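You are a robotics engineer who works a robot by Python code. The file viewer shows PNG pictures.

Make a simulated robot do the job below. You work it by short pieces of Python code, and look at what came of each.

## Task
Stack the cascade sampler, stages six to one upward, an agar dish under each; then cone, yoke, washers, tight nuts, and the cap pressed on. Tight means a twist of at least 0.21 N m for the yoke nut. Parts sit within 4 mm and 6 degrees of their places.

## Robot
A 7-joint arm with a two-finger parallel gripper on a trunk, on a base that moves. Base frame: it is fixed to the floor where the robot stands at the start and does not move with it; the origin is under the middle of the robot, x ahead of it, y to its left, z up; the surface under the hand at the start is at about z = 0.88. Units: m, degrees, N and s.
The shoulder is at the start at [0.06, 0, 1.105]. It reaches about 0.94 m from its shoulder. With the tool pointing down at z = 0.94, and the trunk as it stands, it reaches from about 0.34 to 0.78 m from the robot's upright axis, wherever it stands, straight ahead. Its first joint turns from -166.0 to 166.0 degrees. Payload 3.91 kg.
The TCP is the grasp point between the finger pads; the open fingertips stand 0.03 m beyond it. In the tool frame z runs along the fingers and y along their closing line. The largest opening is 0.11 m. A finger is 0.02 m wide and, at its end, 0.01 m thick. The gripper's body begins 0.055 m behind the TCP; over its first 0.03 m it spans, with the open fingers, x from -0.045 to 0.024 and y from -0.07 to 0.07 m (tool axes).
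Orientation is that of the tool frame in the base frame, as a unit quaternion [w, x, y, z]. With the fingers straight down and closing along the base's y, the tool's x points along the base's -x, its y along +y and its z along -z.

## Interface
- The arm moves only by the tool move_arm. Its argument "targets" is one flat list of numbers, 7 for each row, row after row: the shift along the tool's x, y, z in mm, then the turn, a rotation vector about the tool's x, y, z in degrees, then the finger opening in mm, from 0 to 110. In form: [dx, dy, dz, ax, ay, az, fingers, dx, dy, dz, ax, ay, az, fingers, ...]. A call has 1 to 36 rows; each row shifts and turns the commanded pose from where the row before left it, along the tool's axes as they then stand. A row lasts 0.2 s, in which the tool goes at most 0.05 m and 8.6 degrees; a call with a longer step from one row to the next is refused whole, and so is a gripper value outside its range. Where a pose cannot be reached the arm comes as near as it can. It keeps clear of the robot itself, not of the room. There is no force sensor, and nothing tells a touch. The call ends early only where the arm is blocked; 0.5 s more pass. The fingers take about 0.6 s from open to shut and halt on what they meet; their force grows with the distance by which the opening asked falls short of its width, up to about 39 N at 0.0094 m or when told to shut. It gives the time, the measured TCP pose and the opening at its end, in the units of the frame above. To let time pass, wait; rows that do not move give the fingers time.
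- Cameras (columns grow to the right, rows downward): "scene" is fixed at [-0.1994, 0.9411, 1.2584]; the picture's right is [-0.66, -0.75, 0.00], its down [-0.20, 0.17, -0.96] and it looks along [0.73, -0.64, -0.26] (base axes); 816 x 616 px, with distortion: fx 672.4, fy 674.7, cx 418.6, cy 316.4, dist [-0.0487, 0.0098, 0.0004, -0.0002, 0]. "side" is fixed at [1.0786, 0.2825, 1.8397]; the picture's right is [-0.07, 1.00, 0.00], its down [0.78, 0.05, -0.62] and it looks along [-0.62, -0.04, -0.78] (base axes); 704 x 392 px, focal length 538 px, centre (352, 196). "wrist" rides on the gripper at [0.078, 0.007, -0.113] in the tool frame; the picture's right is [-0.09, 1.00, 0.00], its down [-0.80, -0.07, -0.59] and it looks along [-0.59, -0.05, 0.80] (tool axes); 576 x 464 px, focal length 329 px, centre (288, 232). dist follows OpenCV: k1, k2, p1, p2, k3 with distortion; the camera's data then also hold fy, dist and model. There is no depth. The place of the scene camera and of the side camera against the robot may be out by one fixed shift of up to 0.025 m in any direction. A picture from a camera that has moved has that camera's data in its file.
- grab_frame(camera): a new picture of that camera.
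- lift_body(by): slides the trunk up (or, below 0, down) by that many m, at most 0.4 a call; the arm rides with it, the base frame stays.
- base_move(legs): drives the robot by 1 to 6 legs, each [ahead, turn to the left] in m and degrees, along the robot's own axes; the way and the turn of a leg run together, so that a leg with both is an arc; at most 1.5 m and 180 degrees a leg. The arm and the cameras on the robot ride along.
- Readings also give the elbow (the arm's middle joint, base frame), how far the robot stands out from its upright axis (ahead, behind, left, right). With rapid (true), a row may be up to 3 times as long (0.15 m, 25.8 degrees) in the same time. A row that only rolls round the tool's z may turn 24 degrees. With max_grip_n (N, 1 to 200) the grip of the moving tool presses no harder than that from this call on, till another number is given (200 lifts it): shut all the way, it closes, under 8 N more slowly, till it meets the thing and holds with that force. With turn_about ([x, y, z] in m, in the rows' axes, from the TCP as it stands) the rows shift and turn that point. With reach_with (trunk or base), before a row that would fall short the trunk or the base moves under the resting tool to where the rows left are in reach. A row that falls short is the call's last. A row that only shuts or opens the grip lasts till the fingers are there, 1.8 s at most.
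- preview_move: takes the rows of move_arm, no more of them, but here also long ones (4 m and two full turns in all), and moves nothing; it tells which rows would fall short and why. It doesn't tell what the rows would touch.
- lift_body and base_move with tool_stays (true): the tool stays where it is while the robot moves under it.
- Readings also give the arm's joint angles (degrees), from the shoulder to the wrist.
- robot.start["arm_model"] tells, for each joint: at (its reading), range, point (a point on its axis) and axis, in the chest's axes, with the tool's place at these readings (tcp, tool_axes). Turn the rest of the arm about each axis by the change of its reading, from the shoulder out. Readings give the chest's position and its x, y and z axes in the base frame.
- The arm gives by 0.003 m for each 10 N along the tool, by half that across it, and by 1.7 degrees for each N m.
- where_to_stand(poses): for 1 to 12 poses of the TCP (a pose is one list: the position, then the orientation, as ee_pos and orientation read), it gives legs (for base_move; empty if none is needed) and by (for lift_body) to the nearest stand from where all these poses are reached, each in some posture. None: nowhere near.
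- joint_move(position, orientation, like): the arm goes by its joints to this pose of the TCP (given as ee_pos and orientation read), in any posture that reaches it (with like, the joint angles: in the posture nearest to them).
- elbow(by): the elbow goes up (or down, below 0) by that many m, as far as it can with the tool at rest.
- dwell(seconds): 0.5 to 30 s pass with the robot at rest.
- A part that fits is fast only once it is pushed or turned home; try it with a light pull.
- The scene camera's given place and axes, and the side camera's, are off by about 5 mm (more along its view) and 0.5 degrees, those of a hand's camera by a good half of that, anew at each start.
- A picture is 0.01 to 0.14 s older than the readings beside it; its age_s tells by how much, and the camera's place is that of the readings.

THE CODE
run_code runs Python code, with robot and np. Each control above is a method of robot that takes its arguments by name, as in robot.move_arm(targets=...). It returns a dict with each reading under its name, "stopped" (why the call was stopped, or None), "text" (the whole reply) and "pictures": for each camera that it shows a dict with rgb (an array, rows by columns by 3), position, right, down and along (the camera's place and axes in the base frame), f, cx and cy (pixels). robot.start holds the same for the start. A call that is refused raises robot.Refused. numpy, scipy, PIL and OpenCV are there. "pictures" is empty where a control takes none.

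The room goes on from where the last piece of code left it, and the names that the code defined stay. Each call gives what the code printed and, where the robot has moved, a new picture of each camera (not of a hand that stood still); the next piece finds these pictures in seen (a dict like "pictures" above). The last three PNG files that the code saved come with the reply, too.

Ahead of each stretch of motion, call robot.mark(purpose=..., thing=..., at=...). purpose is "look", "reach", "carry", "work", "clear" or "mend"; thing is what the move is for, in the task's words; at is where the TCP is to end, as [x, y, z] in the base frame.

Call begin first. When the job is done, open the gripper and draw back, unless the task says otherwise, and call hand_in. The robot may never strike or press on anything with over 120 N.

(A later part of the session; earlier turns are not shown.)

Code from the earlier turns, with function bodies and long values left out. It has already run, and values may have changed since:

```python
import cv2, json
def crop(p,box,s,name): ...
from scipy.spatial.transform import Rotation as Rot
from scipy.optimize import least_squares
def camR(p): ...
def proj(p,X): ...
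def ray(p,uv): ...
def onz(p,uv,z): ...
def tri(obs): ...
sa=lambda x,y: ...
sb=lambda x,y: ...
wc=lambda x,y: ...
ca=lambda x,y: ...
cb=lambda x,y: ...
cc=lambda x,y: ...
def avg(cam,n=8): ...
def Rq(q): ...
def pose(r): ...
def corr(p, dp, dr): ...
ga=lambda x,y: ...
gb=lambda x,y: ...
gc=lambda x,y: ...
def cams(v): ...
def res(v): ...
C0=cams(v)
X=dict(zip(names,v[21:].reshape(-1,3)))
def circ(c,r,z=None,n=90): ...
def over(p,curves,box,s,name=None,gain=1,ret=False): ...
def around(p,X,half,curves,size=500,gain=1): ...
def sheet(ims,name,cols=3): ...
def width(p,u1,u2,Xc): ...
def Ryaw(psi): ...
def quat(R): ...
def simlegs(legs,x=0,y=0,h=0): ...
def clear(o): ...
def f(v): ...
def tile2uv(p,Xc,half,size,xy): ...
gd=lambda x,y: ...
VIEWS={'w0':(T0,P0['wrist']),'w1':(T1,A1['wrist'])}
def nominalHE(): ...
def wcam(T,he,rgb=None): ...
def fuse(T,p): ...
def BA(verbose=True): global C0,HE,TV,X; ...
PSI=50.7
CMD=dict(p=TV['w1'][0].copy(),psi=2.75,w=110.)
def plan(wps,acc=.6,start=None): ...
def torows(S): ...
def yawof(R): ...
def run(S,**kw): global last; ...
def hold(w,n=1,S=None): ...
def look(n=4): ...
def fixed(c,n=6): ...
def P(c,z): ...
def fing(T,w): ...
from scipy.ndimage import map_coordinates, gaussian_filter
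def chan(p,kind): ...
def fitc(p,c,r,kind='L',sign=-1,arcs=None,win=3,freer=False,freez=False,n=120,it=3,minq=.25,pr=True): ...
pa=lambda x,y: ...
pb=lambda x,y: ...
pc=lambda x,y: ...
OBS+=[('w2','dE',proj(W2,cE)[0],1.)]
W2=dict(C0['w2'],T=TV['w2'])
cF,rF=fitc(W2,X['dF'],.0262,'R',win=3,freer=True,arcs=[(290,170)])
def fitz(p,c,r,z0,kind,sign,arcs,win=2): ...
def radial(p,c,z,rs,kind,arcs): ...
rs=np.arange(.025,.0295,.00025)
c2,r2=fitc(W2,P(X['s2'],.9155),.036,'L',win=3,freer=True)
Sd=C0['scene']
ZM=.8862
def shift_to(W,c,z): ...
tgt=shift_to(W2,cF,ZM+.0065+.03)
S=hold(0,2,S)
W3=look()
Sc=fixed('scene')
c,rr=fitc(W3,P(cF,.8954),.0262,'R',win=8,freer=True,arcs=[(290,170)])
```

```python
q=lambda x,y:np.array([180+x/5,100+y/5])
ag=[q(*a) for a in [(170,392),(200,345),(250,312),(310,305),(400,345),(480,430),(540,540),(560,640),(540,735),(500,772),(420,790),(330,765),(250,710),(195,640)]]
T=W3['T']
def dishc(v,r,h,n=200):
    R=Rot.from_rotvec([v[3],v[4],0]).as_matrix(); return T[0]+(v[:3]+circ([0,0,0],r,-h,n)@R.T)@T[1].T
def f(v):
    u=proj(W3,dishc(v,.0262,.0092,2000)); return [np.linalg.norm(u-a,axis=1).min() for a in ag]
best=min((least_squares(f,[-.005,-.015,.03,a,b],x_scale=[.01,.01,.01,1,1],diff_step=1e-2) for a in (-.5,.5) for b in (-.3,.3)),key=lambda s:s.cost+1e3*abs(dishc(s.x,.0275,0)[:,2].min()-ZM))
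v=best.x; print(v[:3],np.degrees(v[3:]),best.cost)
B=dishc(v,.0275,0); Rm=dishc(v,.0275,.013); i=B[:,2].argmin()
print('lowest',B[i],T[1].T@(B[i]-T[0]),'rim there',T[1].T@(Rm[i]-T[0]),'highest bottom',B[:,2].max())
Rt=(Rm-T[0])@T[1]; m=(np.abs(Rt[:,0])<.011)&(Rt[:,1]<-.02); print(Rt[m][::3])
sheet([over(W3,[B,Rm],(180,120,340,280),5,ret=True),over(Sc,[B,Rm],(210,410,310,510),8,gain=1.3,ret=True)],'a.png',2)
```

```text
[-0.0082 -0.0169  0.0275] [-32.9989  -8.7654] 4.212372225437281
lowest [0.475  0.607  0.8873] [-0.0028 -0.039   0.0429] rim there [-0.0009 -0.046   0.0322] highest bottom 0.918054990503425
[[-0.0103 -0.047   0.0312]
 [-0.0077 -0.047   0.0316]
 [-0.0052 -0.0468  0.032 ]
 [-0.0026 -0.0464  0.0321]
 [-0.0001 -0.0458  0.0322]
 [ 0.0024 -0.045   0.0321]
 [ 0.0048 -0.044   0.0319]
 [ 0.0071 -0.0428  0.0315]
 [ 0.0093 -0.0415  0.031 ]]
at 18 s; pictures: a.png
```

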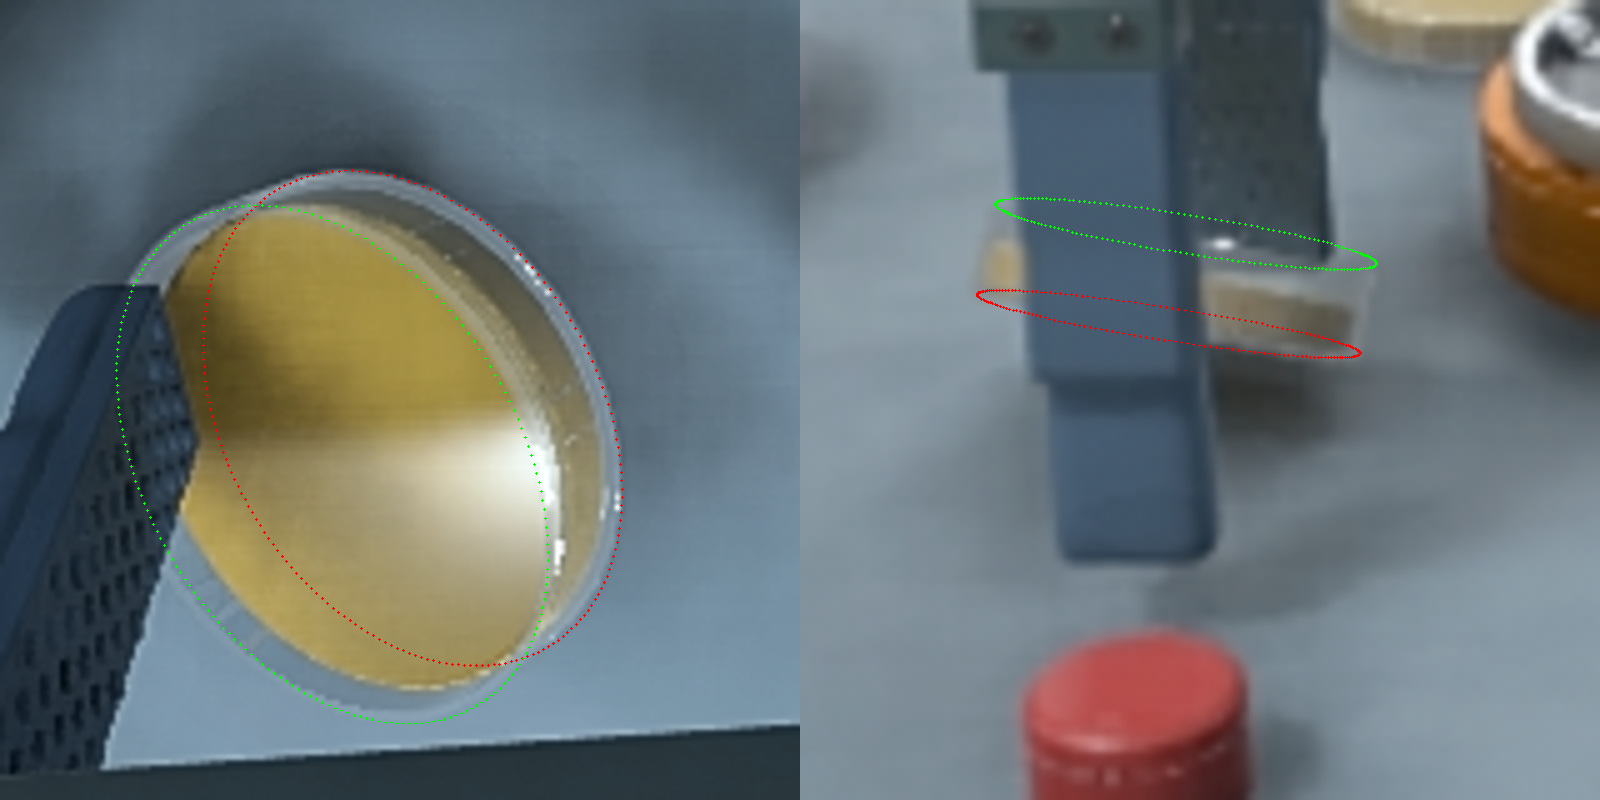

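```python
d=Ryaw(PSI)@np.array([-.26,.966,0])
p1=CMD['p']+d*.0075+[0,0,.0008]
robot.mark(purpose="mend",thing="agar dish",at=[float(a) for a in p1+[0,0,.012]])
S=plan([dict(p=p1,v=.008,r=.001),dict(p=p1+[0,0,.012],v=.03)])
run(S)
W3=look(); Sc=fixed('scene')
def blob(W,c,z,rad=.05):
    a=W['rgb'].astype(float); m=((a[...,0]-a[...,2])>35)&((a[...,1]-a[...,2])>28)&(a[...,1]>.72*a[...,0])
    n,lab,stt,cen=cv2.connectedComponentsWithStats(m.astype(np.uint8)); u=proj(W,P(c,z))[0]
    k=min([i for i in range(1,n) if stt[i,4]>800],key=lambda i:np.linalg.norm(cen[i]-u)); return onz(W,cen[k]+.5,z)
c=blob(W3,cF,.8954)
c,rr=fitc(W3,c,.0262,'R',win=5,freer=True,arcs=[(290,170)])
print('in tool',W3['T'][1].T@(c-W3['T'][0]),W3['T'][0])
sheet([over(W3,[circ(c,rr)],(180,100,380,300),4,ret=True),over(Sc,fing(W3['T'],last['width']),(210,410,310,510),8,gain=1.3,ret=True)],'a.png',2)
```

```text
t 19.5 rows 7 cmd [0.4382 0.6355 0.9429] 50.7 err mm [0.3 0.8 0.5] deg [ 0.05  0.15 -0.13] width 0.0763 stopped None q [-26.2, 41.6, 21.1, 96.1, -19.3, 46.0, 8.1]
fit [0.4615 0.6294 0.8954] r 0.02622 n 62 / 80 med px 0.10
in tool [-0.0092 -0.023   0.0475] [0.4381 0.6369 0.943 ]
at 20 s; pictures: scene, wrist, side, a.png
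```

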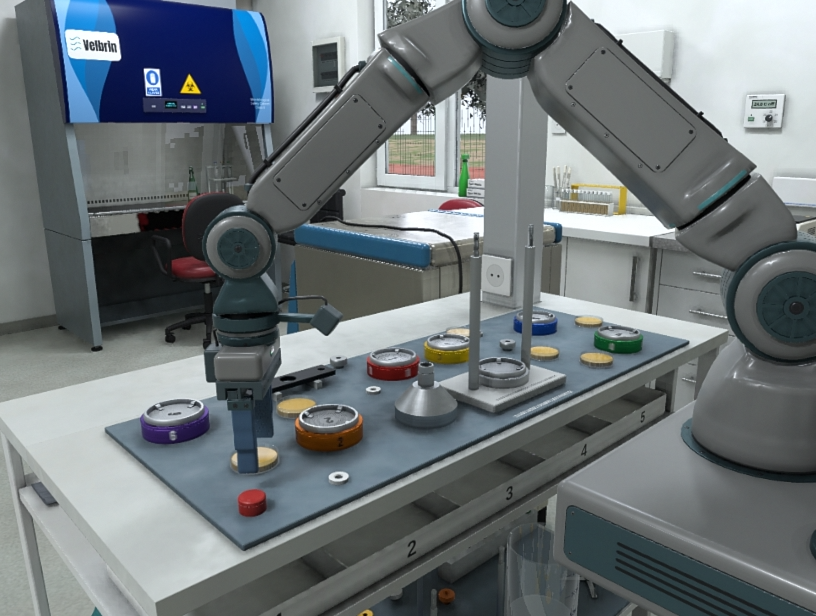

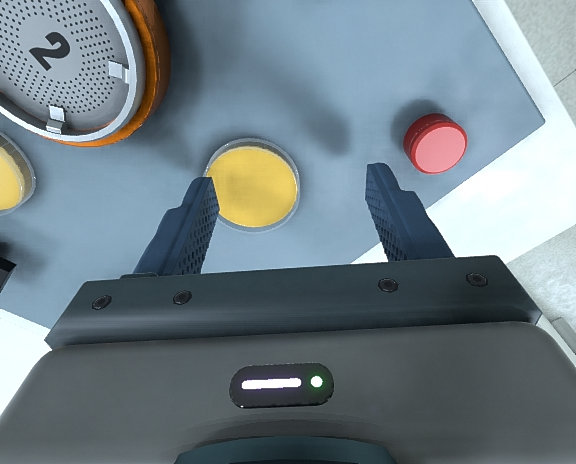

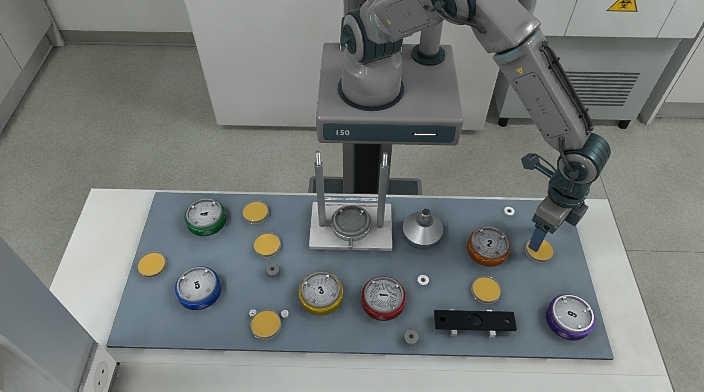

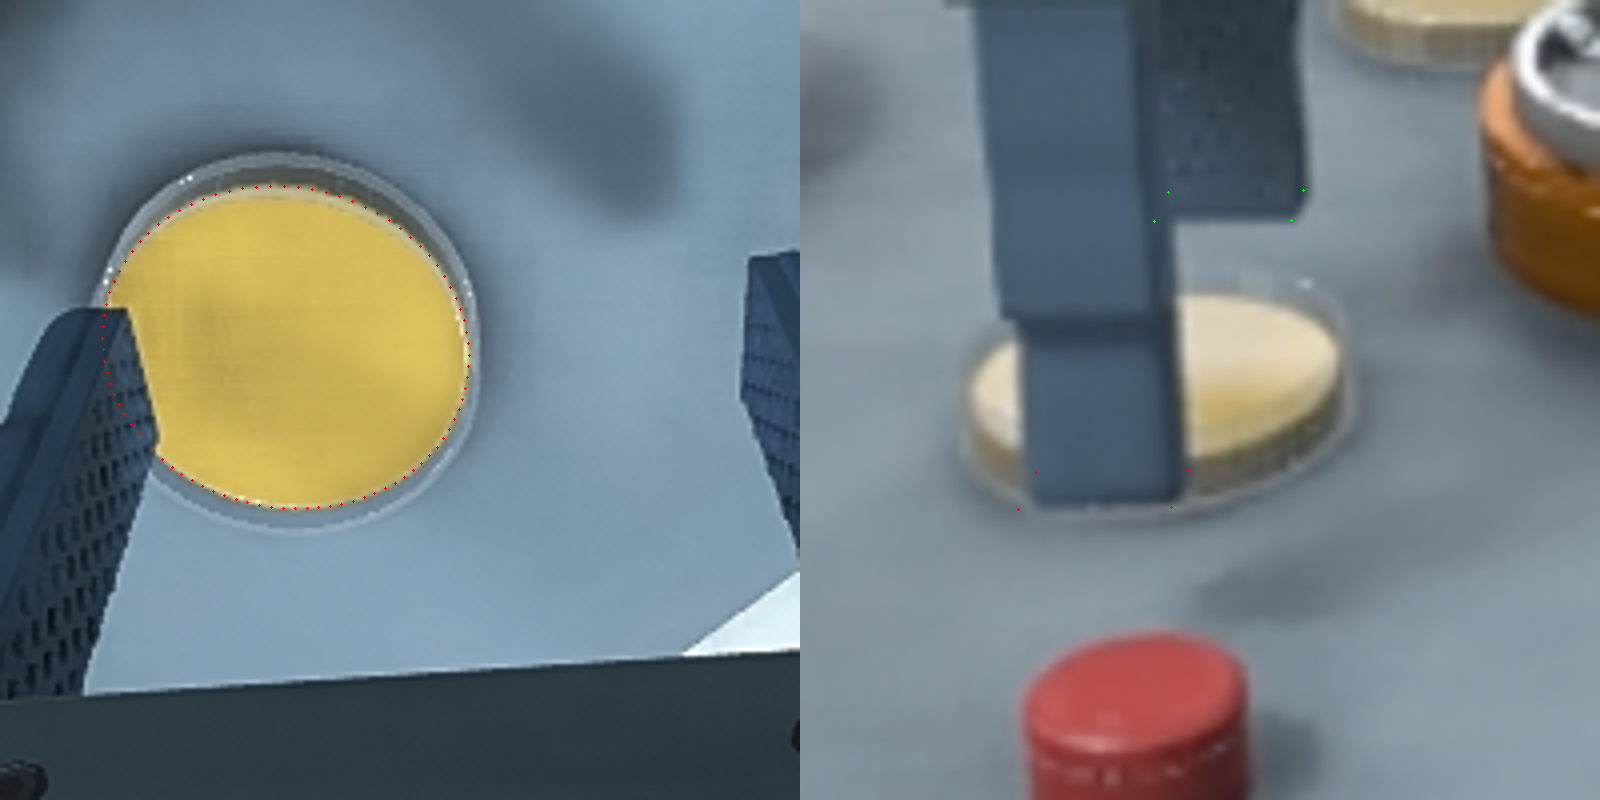

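```python
robot.mark(purpose="reach",thing="agar dish",at=[float(a) for a in P(c,.9227)])
tgt=shift_to(W3,c,ZM+.0065+.03); print(tgt)
S=plan([dict(p=P(tgt,CMD['p'][2]-.002),r=.008,v=.07),dict(p=tgt,v=.06)])
run(S)
W4=look()
c4,rr=fitc(W4,c,.0262,'R',win=4,freer=True,arcs=[(290,170)])
it=W4['T'][1].T@(c4-W4['T'][0]); print('in tool',it,W4['T'][0])
if abs(it[0])<.002 and abs(it[1])<.003:
    run(hold(0),max_grip_n=14)
    W4=look(); c4,rr=fitc(W4,c,.0262,'R',win=4,freer=True,arcs=[(350,110),(170,290)])
    print('in tool',W4['T'][1].T@(c4-W4['T'][0]),W4['T'][0])
Sc=fixed('scene')
sheet([over(W4,[circ(c4,rr)],(190,100,390,300),4,ret=True),over(Sc,fing(W4['T'],last['width']),(210,410,310,510),8,gain=1.3,ret=True)],'a.png',2)
```

```text
[0.4616 0.6281 0.9226]
t 20.8 rows 4 cmd [0.4616 0.6281 0.9226] 50.7 err mm [ 2.9 -0.2 -0.2] deg [-0.05  0.1  -0.13] width 0.0763 stopped None q [-24.9, 45.0, 20.2, 93.4, -20.0, 45.4, 6.0]
fit [0.4623 0.628  0.8954] r 0.02586 n 80 / 80 med px 0.16
in tool [0.0007 0.0003 0.0263] [0.4631 0.6284 0.9217]
t 22.8 rows 1 cmd [0.4616 0.6281 0.9226] 50.7 err mm [ 2.6 -0.3 -0.2] deg [-0.25  0.26 -0.13] width 0.0552 stopped None q [-25.0, 45.0, 20.1, 93.4, -20.0, 45.5, 6.1]
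fit [0.4624 0.6279 0.8954] r 0.02606 n 79 / 80 med px 0.12
in tool [ 0.0004 -0.      0.0263] [0.4628 0.6282 0.9217]
at 23 s; pictures: scene, wrist, side, a.png
```

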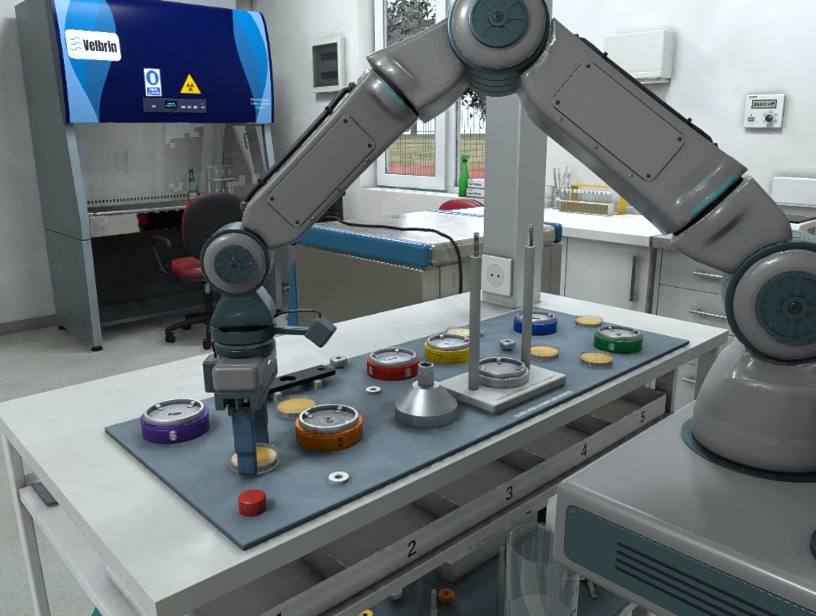

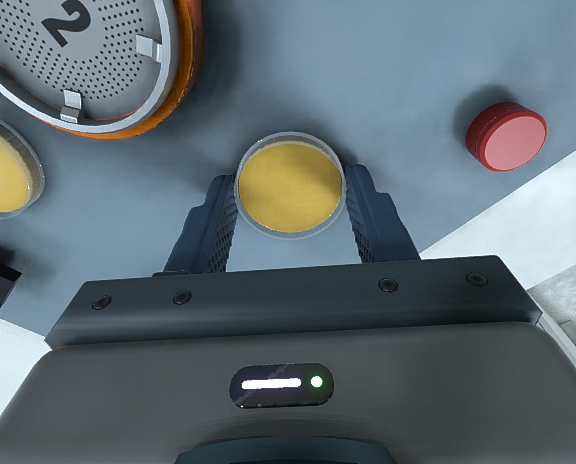

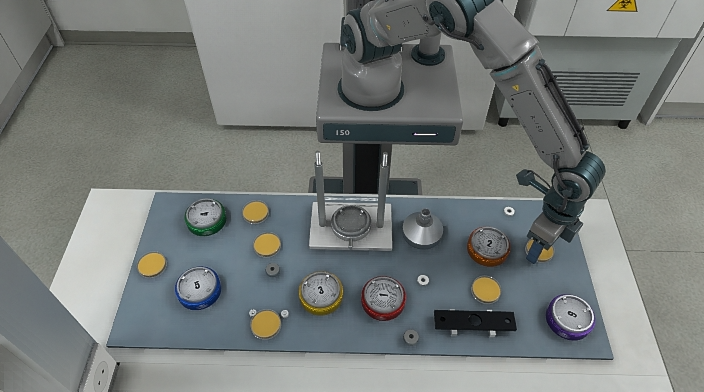

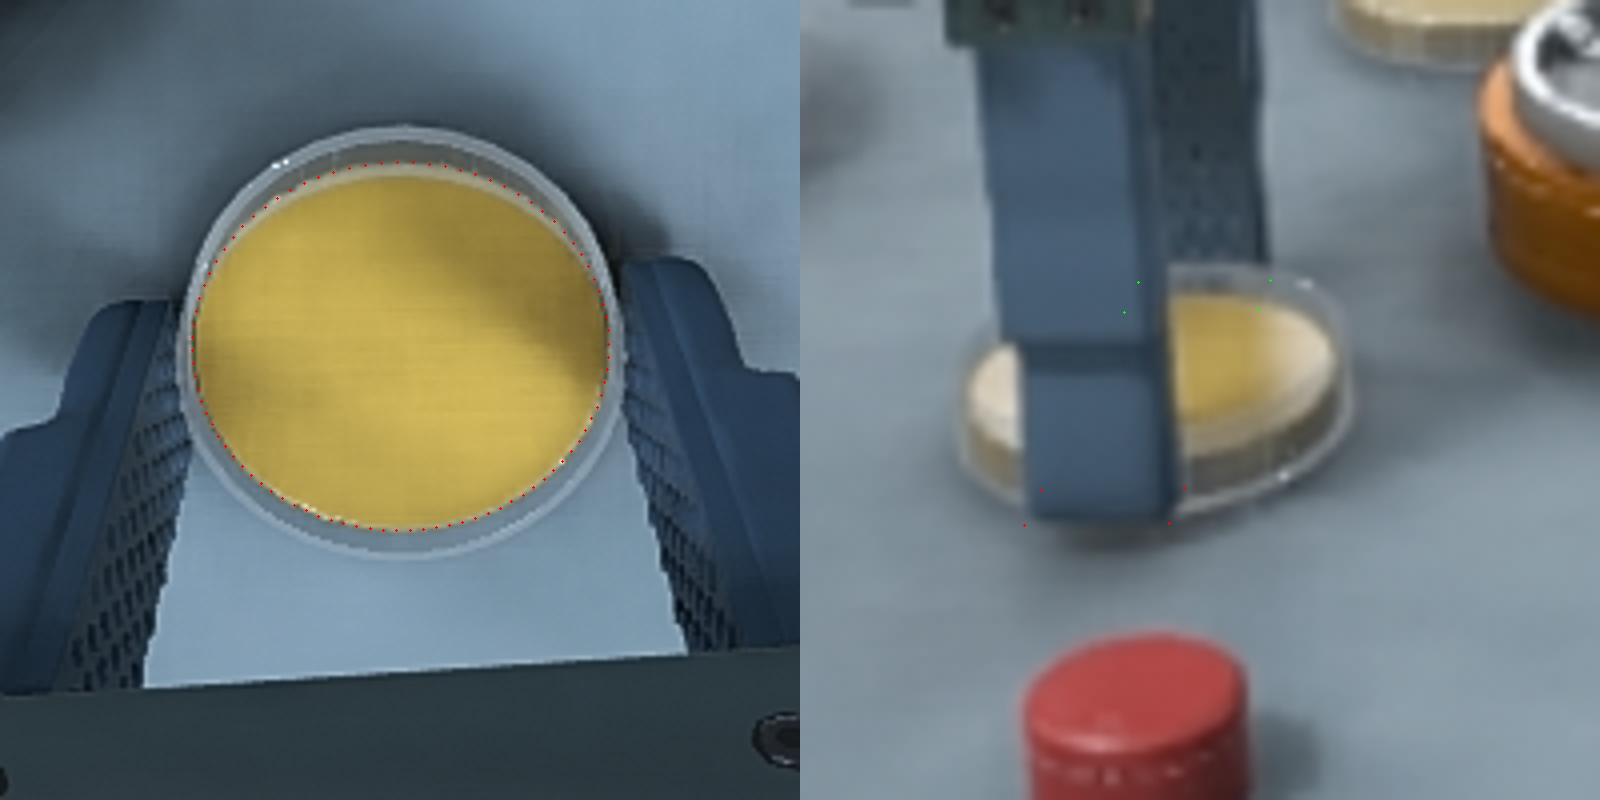

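```python
SEAT=(X['rodL_top']+X['rodR_top'])[:2]/2; OFF=np.array([.001,.0005,0])
def rodclear(S,held=None,w=None):
    S=np.vstack([np.r_[CMD['p'],CMD['psi'],CMD['w']],S]); t=np.arange(len(S)); tt=np.arange(0,len(S)+1.5,.1)
    D=np.stack([np.interp(tt,t,S[:,j]) for j in range(5)],1)
    from scipy.ndimage import uniform_filter1d
    D=np.vstack([D,uniform_filter1d(D,15,axis=0,mode='nearest')])
    zz=np.arange(.9,1.1245,.004); R=np.array([[*X[k][:2],z,.007 if z<1.095 else .004] for k in ('rodL_top','rodR_top') for z in zz]); best=(9,)
    for s in D:
        q=(R[:,:3]-s[:3]-OFF)@Ryaw(s[3]); h=(w or max(s[4]/1000,0))/2; a=np.c_[q[:,0],np.abs(q[:,1]),q[:,2]]
        def box(q,lo,hi): return np.linalg.norm(np.maximum(np.maximum(np.array(lo)-q,q-np.array(hi)),0),axis=1)
        def cyl(r,z0,z1): return np.hypot(np.maximum(np.hypot(q[:,0],q[:,1])-r,0),np.maximum(np.maximum(z0-q[:,2],q[:,2]-z1),0))
        parts={'finger':box(a,[-.0125,h,-.055],[.0125,h+.016,.03]),'body':box(a,[-.024,0,-.11],[.024,max(.06,h+.016),-.055]),'front':box(a,[-.046,0,-.115],[-.024,.02,-.065]),
        'wrist':cyl(.046,-.25,-.11),'cam':box(q,[.03,-.012,-.16],[.11,.026,-.105])}
        if held: parts['held']=cyl(*held)
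        for k,d in parts.items():
            m=(d-R[:,3]).min()
            if m<best[0]: best=(round(m,4),k,s.round(3))
    return best
def via(p0,side_y):
    pass
seat=P(SEAT,0)-OFF
S=plan([dict(p=P(CMD['p'],1.0),r=.05),dict(p=[.44,.41,1.19],r=.08),dict(p=P(seat,1.19),r=.045),dict(p=P(seat,1.08))])
print(rodclear(S,(.028,.02,.037),.055))
print(rodclear(plan([dict(p=P(seat,.954))],start=dict(CMD,p=P(seat,1.08)))[1:],(.028,.02,.037),.055) if 0 else '')
robot.mark(purpose="carry",thing="agar dish",at=[float(a) for a in P(SEAT,.9545)])
run(S)
W5=look(8); Sc=fixed('scene'); Sd=fixed('side')
cur=[circ(SEAT,.036,.923),X['rodL_top'],X['rodR_top'],circ(X['rodL_sh'],.007),circ(X['rodR_sh'],.007)]
over(W5,cur,(0,0,576,300),2.7,'a.png')
over(Sc,fing(W5['T'],.055),(420,100,600,320),5,'b.png',gain=1.3)
over(Sd,fing(W5['T'],.055),(290,40,410,260),5,'c.png',gain=1.3)
```

```text
(np.float64(0.0143), 'held', array([ 0.435,  0.258,  1.174, 50.7  ,  0.   ]))

t 26.3 rows 15 cmd [0.4343 0.2383 1.08  ] 50.7 err mm [-1.1  1.2 -0.7] deg [-0.05  0.1  -0.13] width 0.0552 stopped None q [15.4, 8.3, 10.4, 120.9, -2.0, 51.0, -51.7]
at 26 s; pictures: scene, wrist, side, a.png, b.png, c.png
```

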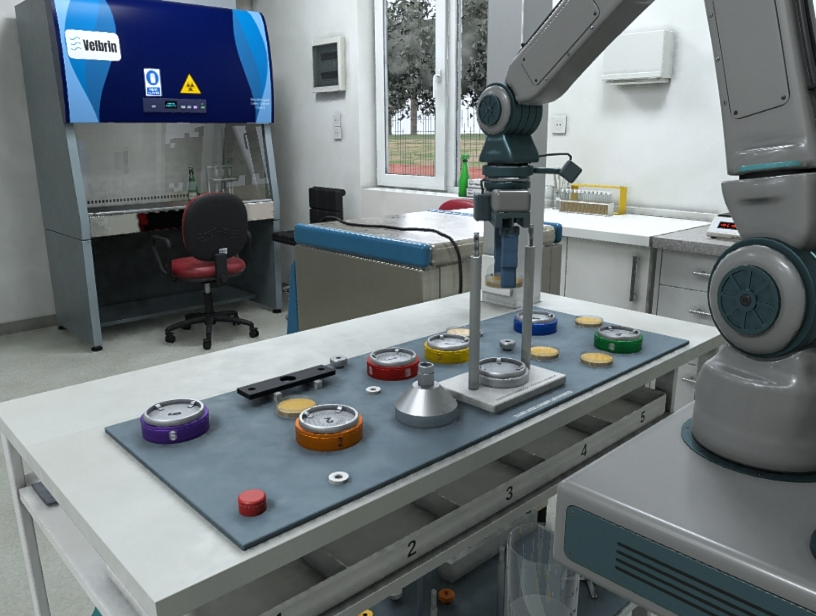

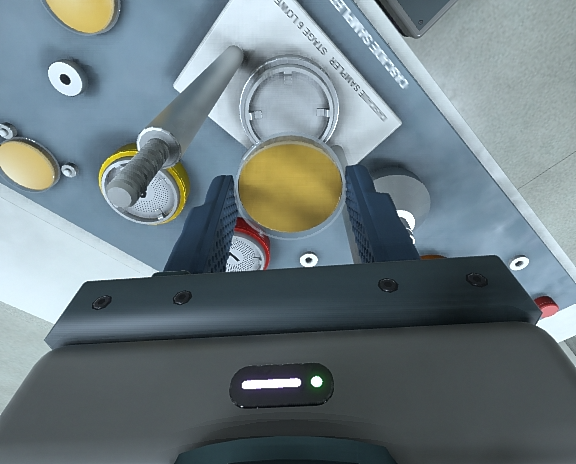

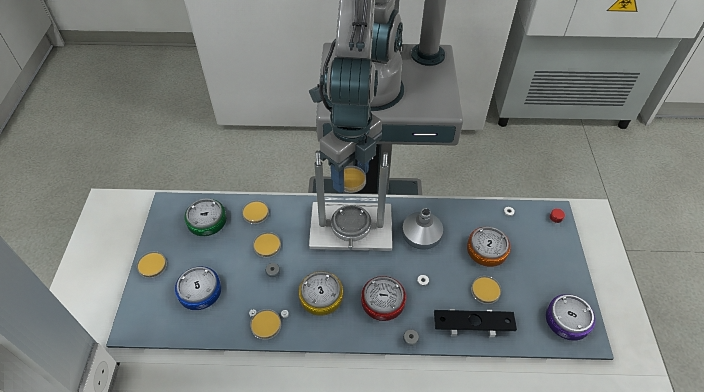

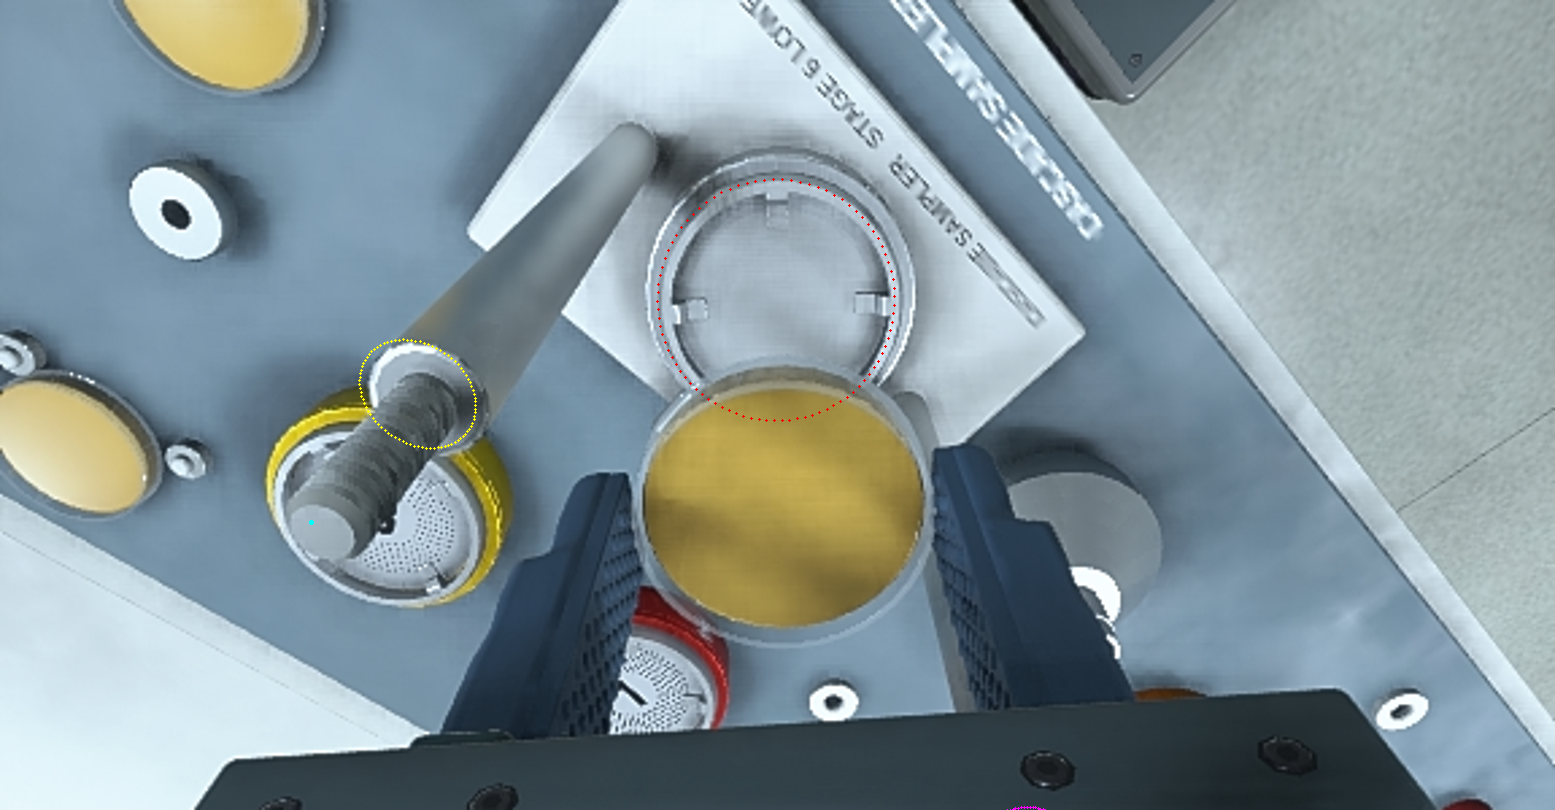

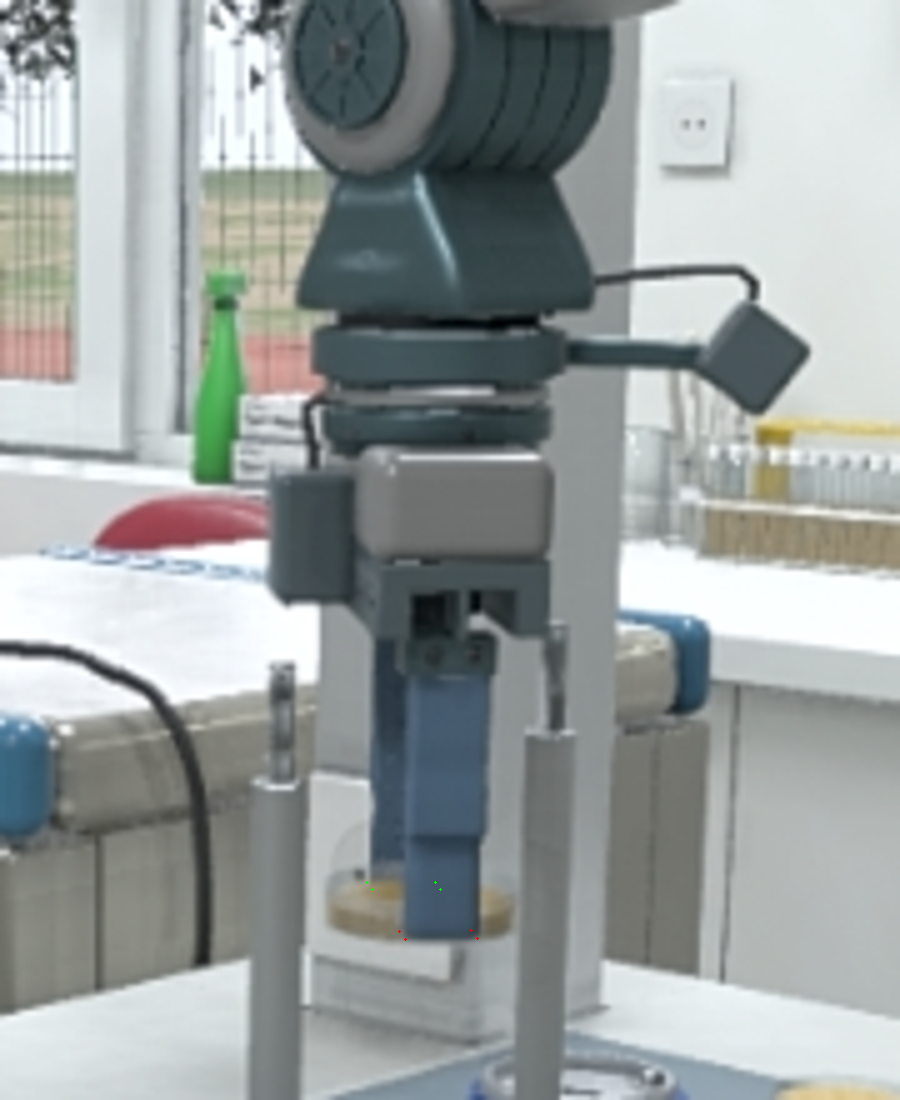

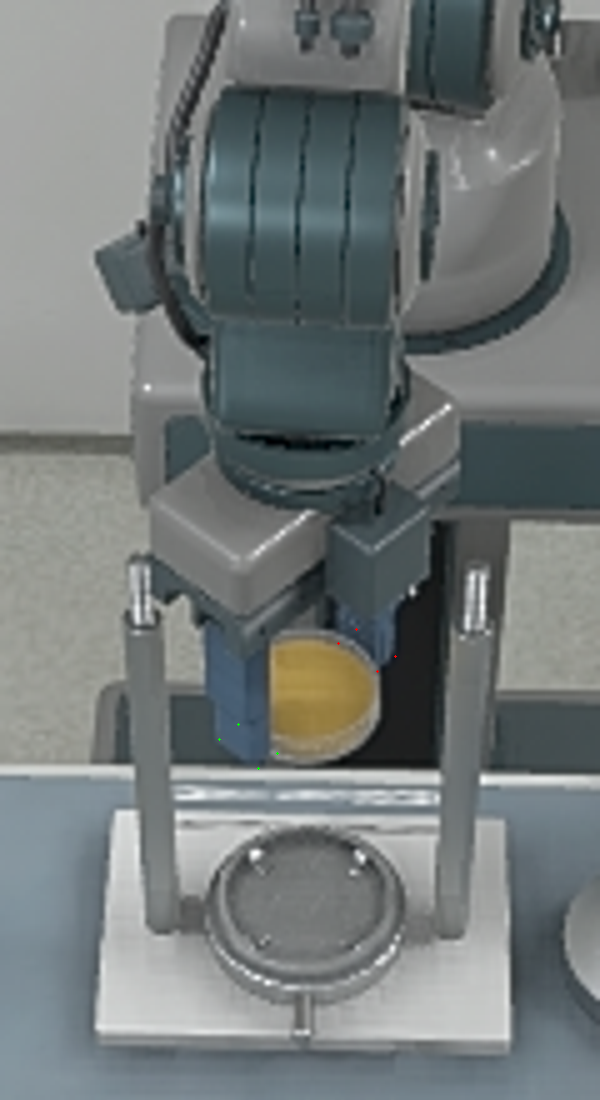

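```python
VIEWS['w5']=W5['raw']; u=lambda x,y:np.array([x,y])/2.7
ct,_=fitc(W5,onz(W5,u(321,530),X['rodR_top'][2]),.0035,'L',sign=0,win=1.5,freer=True)
cs,_=fitc(W5,onz(W5,u(426,398),X['rodR_sh'][2]),.0068,'L',sign=-1,win=2,freer=True,arcs=[(150,330)])
cn,_=fitc(W5,onz(W5,u(176,213),X['nutR'][2]),.013,'L',win=2,freer=True)
cw,_=fitc(W5,onz(W5,u(834,701),X['wash1'][2]),.011,'L',win=2,freer=True)
cw2,_=fitc(W5,onz(W5,u(1402,709),X['wash2'][2]),.011,'L',win=2,freer=True)
cd,_=fitc(W5,X['dD'],.0262,'R',win=3,freer=True)
OBS+=[('w5','rodR_top',u(321,530),.7),('w5','rodR_sh',u(426,398),1.),('w5','nutR',proj(W5,cn)[0],.3),('w5','wash1',proj(W5,cw)[0],.3),('w5','wash2',proj(W5,cw2)[0],.4),('w5','dD',proj(W5,cd)[0],.3),('w5','plFR',u(468,233),.8),('w5','plNL',u(1085,331),.8)]
BA(False)
for k in ['rodR_top','rodR_sh','rodL_top','nutR','wash1','wash2','dD','plFR','dF','s2','cone']: print(k,X[k],[(o[0],*(proj(C0[o[0]],X[k])[0]-o[2]).round(1).tolist()) for o in OBS if o[1]==k])
W5=dict(C0['w5'],T=TV['w5']); SEAT=(X['rodL_top']+X['rodR_top'])[:2]/2; print(SEAT,W5['T'][0])
for z in (.922,.923,.924):
    for n in ['w5','w0','w1','scene','side']:
        print(n,end=' '); fitc(C0[n],P(SEAT,z),.0334,'L',sign=1,win=1.5,freer=False,arcs={'w5':[(80,360)],'w0':[(0,200)],'w1':[(270,90)],'scene':[(250,20)],'side':[(100,260)]}[n])
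over(W5,[circ(SEAT,.0362,.923),circ(SEAT,.0334,.923),circ(SEAT,.0415,.915)],(225,40,355,160),9,'a.png')
```

```text
fit [0.4387 0.1798 1.1243] r 0.00342 n 91 / 120 med px 0.32
fit [0.4377 0.18   1.0929] r 0.00704 n 52 / 61 med px 0.18
fit [0.5512 0.0929 0.9028] r 0.01309 n 120 / 120 med px 0.10
fit [0.5476 0.3905 0.8917] r 0.01113 n 120 / 120 med px 0.10
fit [0.3641 0.5779 0.8918] r 0.01107 n 120 / 120 med px 0.09
fit [0.6628 0.0983 0.8953] r 0.02605 n 95 / 120 med px 0.10
cost 36.44488738282901 348 HE [-0.0004  0.0005 -0.0069] [-0.0151  0.1397  0.0021] sd [0.0004 0.0004 0.0006] [0.0903 0.0845 0.0861]
w0 [0.0004 0.0005 0.0001] [ 0.0769 -0.013   0.0193]
w1 [-0.0001  0.0006 -0.0001] [ 0.019   0.0264 -0.0151]
w2 [-0.0002 -0.0004 -0.0003] [-0.0307 -0.0134  0.0174]
w5 [-0.     -0.0007  0.0003] [-0.0324 -0.0742 -0.0538]
rodR_top [0.438  0.1792 1.1245] [('side', -0.2, -0.8), ('w0', 0.2, 0.9), ('scene', -0.1, 0.2), ('w1', -0.0, 0.0), ('w5', 0.1, -0.5)]
rodR_sh [0.438  0.1791 1.0928] [('side', -0.0, -0.1), ('w0', -0.3, -0.2), ('scene', 0.1, -0.1), ('w1', 0.2, -0.0), ('w5', 0.1, 0.9)]
rodL_top [0.4324 0.299  1.1245] [('side', 0.1, -0.2), ('scene', -0.1, 0.1), ('w1', 0.1, -0.1)]
nutR [0.5517 0.0915 0.9027] [('side', 0.2, 0.1), ('w0', 0.1, -0.0), ('scene', -0.1, -0.1), ('w5', -0.0, -0.1)]
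wash1 [0.5482 0.3896 0.8916] [('side', 0.1, -0.0), ('w0', -0.0, 0.1), ('scene', 0.0, -0.2), ('w1', 0.2, -0.0), ('w5', 0.0, -0.1)]
wash2 [0.3649 0.5773 0.8917] [('side', -0.1, 0.1), ('scene', 0.1, 0.1), ('w1', 0.0, 0.0), ('w5', 0.0, 0.1)]
dD [0.6641 0.0966 0.8951] [('w0', 0.0, -0.1), ('side', 0.1, -0.1), ('w5', -0.1, 0.1)]
plFR [0.4928 0.1577 0.9009] [('side', 0.2, 0.6), ('w0', 0.1, -0.1), ('w1', -0.1, -0.6), ('w5', -0.2, 0.1)]
dF [0.4438 0.6312 0.8952] [('scene', -0.4, -0.0), ('w2', 0.0, -0.2), ('w1', 0.0, 0.1), ('side', -0.1, 0.1)]
s2 [0.4643 0.5227 0.9094] [('side', -0.4, 0.1), ('scene', 0.7, 0.0), ('w1', 0.1, -0.1), ('w2', 0.1, 0.9)]
cone [0.4323 0.3887 0.9602] [('side', 0.0, -0.1), ('scene', -0.1, 0.0), ('w1', -0.1, -0.0)]
[0.4352 0.2391] [0.4333 0.2384 1.0796]
w5 fit [0.435  0.2395 0.922 ] r 0.03340 n 72 / 94 med px 0.10
w0 fit [0.4355 0.2401 0.922 ] r 0.03340 n 56 / 67 med px 0.10
w1 fit [0.4358 0.2391 0.922 ] r 0.03340 n 49 / 61 med px 0.10
scene fit [0.4366 0.2366 0.922 ] r 0.03340 n 43 / 43 med px 0.10
side fit [0.4313 0.2376 0.922 ] r 0.03340 n 45 / 53 med px 0.41
w5 fit [0.4348 0.2394 0.923 ] r 0.03340 n 72 / 94 med px 0.10
w0 fit [0.4353 0.2396 0.923 ] r 0.03340 n 56 / 67 med px 0.10
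w1 fit [0.4355 0.2393 0.923 ] r 0.03340 n 49 / 61 med px 0.09
scene fit [0.4346 0.2389 0.923 ] r 0.03340 n 43 / 43 med px 0.10
side fit [0.4319 0.2373 0.923 ] r 0.03340 n 47 / 53 med px 0.40
w5 fit [0.4347 0.2392 0.924 ] r 0.03340 n 72 / 94 med px 0.10
w0 fit [0.435 0.239 0.924] r 0.03340 n 56 / 67 med px 0.09
w1 fit [0.4351 0.2395 0.924 ] r 0.03340 n 48 / 61 med px 0.10
scene fit [0.4326 0.2411 0.924 ] r 0.03340 n 43 / 43 med px 0.10
side fit [0.4326 0.2373 0.924 ] r 0.03340 n 47 / 53 med px 0.41
at 26 s; pictures: a.png
```

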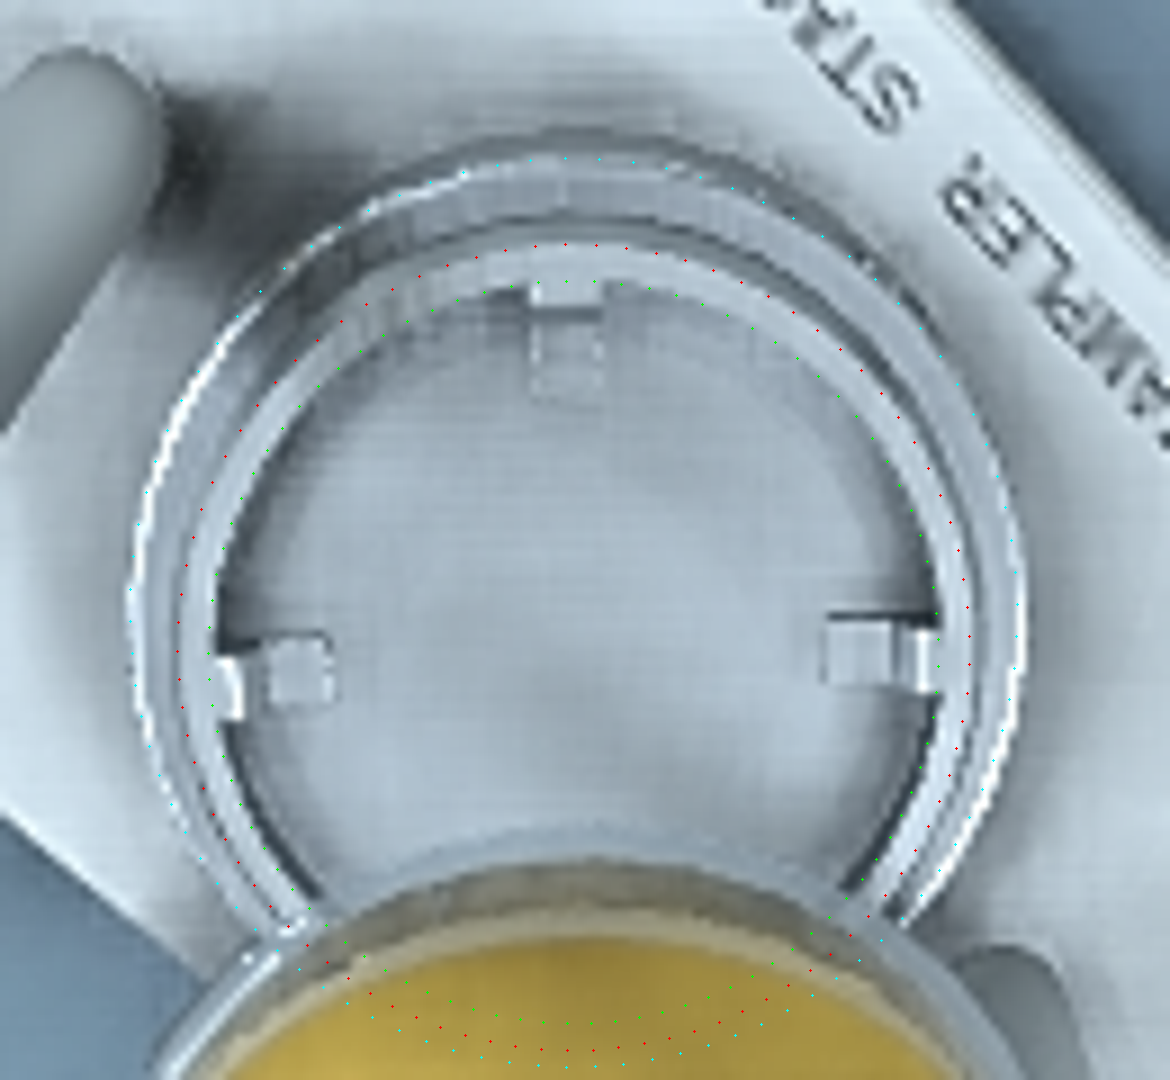

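```python
SEAT=np.array([.4350,.2393]); RIM0=.923
def toolcam(W):
    q=wcam((np.zeros(3),Ryaw(0)),HE,W['rgb']); return q
def dish_in_hand(W,zt=.027,freez=True):
    """agar centre in the tool frame (x,y,z)"""
    q=toolcam(W); c,r=fitc(q,[0,0,-zt],.0261,'R',win=4,freez=freez,arcs=[(300,60),(120,240),(70,110),(250,290)],pr=False)
    return Ryaw(0).T@c
dh=dish_in_hand(W5); print(dh, dish_in_hand(W5,freez=False), dish_in_hand(W4),dish_in_hand(W4,freez=False))
dh=dish_in_hand(W5,freez=False)
tgt=shift_to(W5,P(SEAT,0)-W5['T'][1]@[dh[0],dh[1],0],.968)
run(plan([dict(p=tgt,v=.15)]))
W6=look(6)
dh=dish_in_hand(W6,freez=False); D=W6['T'][0]+W6['T'][1]@dh; print('dish',dh,D,W6['T'][0])
cs,_=fitc(W6,P(SEAT,RIM0),.0334,'L',sign=1,win=2,arcs=[(130,330)])
cs2,_=fitc(W6,P(SEAT,RIM0),.0363,'L',sign=-1,win=2,arcs=[(130,330)])
over(W6,[circ(cs,.0363),circ(cs,.0334),circ(D,.0261),circ(D,.0275,RIM0-.0045)],(190,80,390,260),6,'a.png')
```

```text
[ 0.0002 -0.0001  0.0265] [-0.     -0.0002  0.027 ] [0.0004 0.0001 0.0262] [-0.      0.0002  0.027 ]
t 27.7 rows 5 cmd [0.4358 0.2392 0.9684] 50.7 err mm [ 0.   1.4 -0.8] deg [-0.05  0.1  -0.13] width 0.0552 stopped None q [15.4, 20.8, 11.3, 126.8, -7.5, 33.0, -46.4]
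dish [-0.0001  0.0003  0.027 ] [0.4351 0.2399 0.941 ] [0.4353 0.2397 0.968 ]
fit [0.4343 0.2391 0.923 ] r 0.03340 n 52 / 67 med px 0.10
fit [0.4344 0.2392 0.923 ] r 0.03630 n 32 / 67 med px 0.11
at 28 s; pictures: scene, wrist, side, a.png
```

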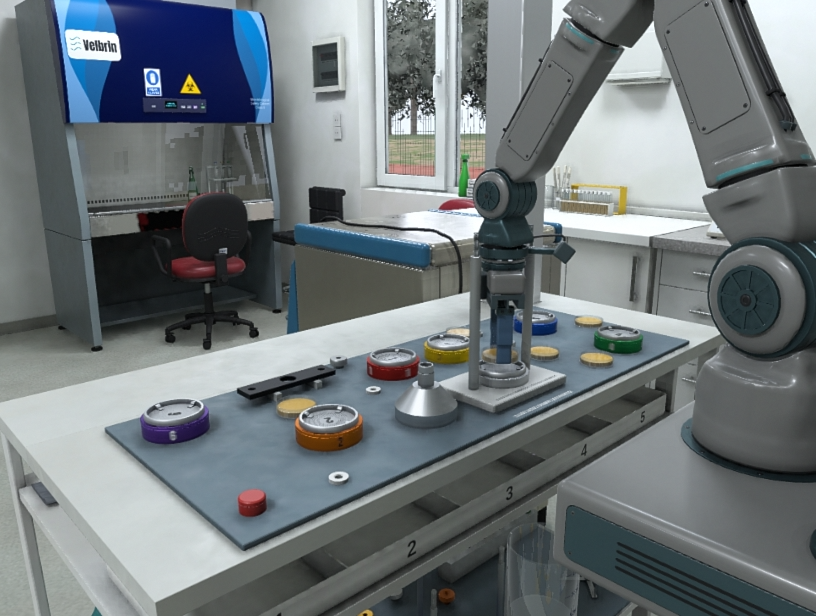

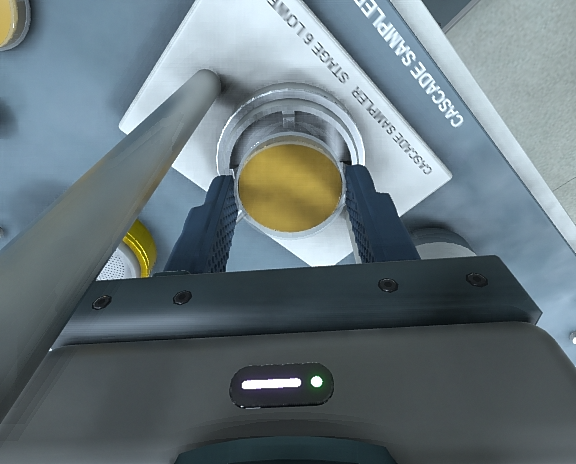

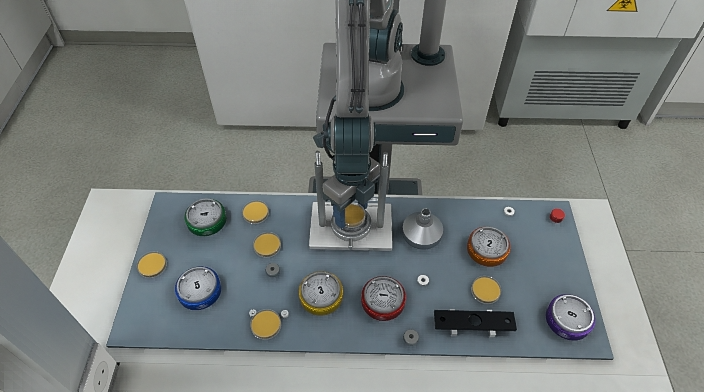

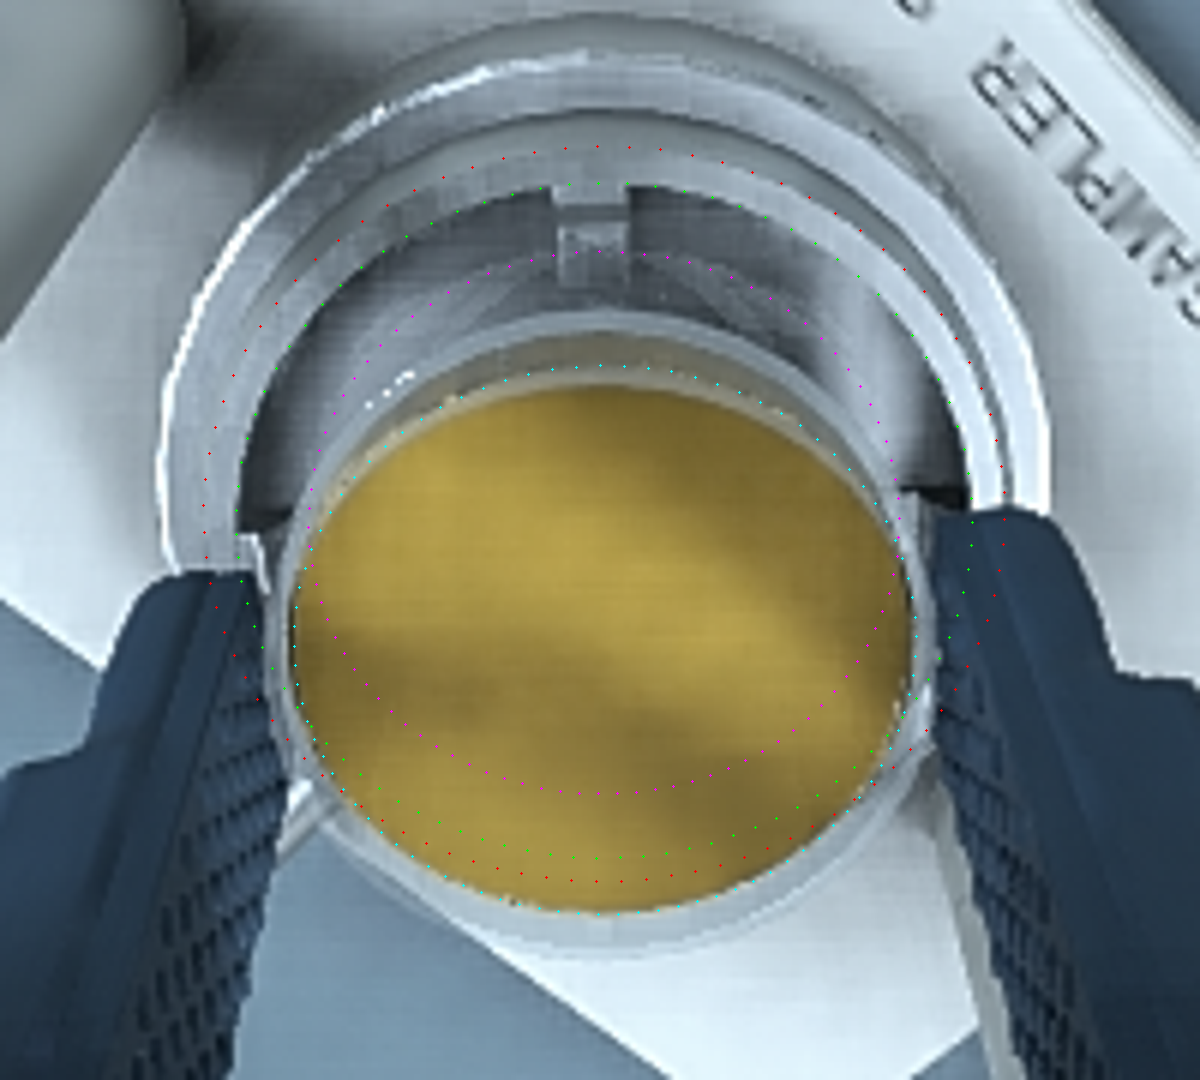

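```python
tgt=CMD['p']+np.r_[(cs-D)[:2],0]; tgt[2]+=.9547-W6['T'][0][2]
run(plan([dict(p=P(tgt,tgt[2]+.007),v=.05,r=.003),dict(p=tgt,v=.03)]))
W7=look(6)
dh=dish_in_hand(W7,freez=False); D=W7['T'][0]+W7['T'][1]@dh; print('dish',dh,D,W7['T'][0])
cs,_=fitc(W7,P(SEAT,RIM0),.0334,'L',sign=1,win=2,arcs=[(160,300)])
Sc=fixed('scene')
sheet([over(W7,[circ(cs,.0334),circ(D,.0261)],(190,80,390,280),4,ret=True),over(Sc,[],(465,325,545,405),10,ret=True)],'a.png',2)
```

```text
t 28.8 rows 3 cmd [0.435  0.2385 0.9551] 50.7 err mm [-0.3 -0.5  1. ] deg [-0.1  -0.05 -0.13] width 0.0552 stopped None q [15.1, 22.5, 10.8, 127.3, -8.2, 30.8, -46.0]
dish [0.     0.0002 0.027 ] [0.4348 0.2388 0.9287] [0.435  0.2387 0.9557]
fit [0.4352 0.2391 0.923 ] r 0.03340 n 46 / 47 med px 0.10
at 29 s; pictures: scene, wrist, side, a.png
```

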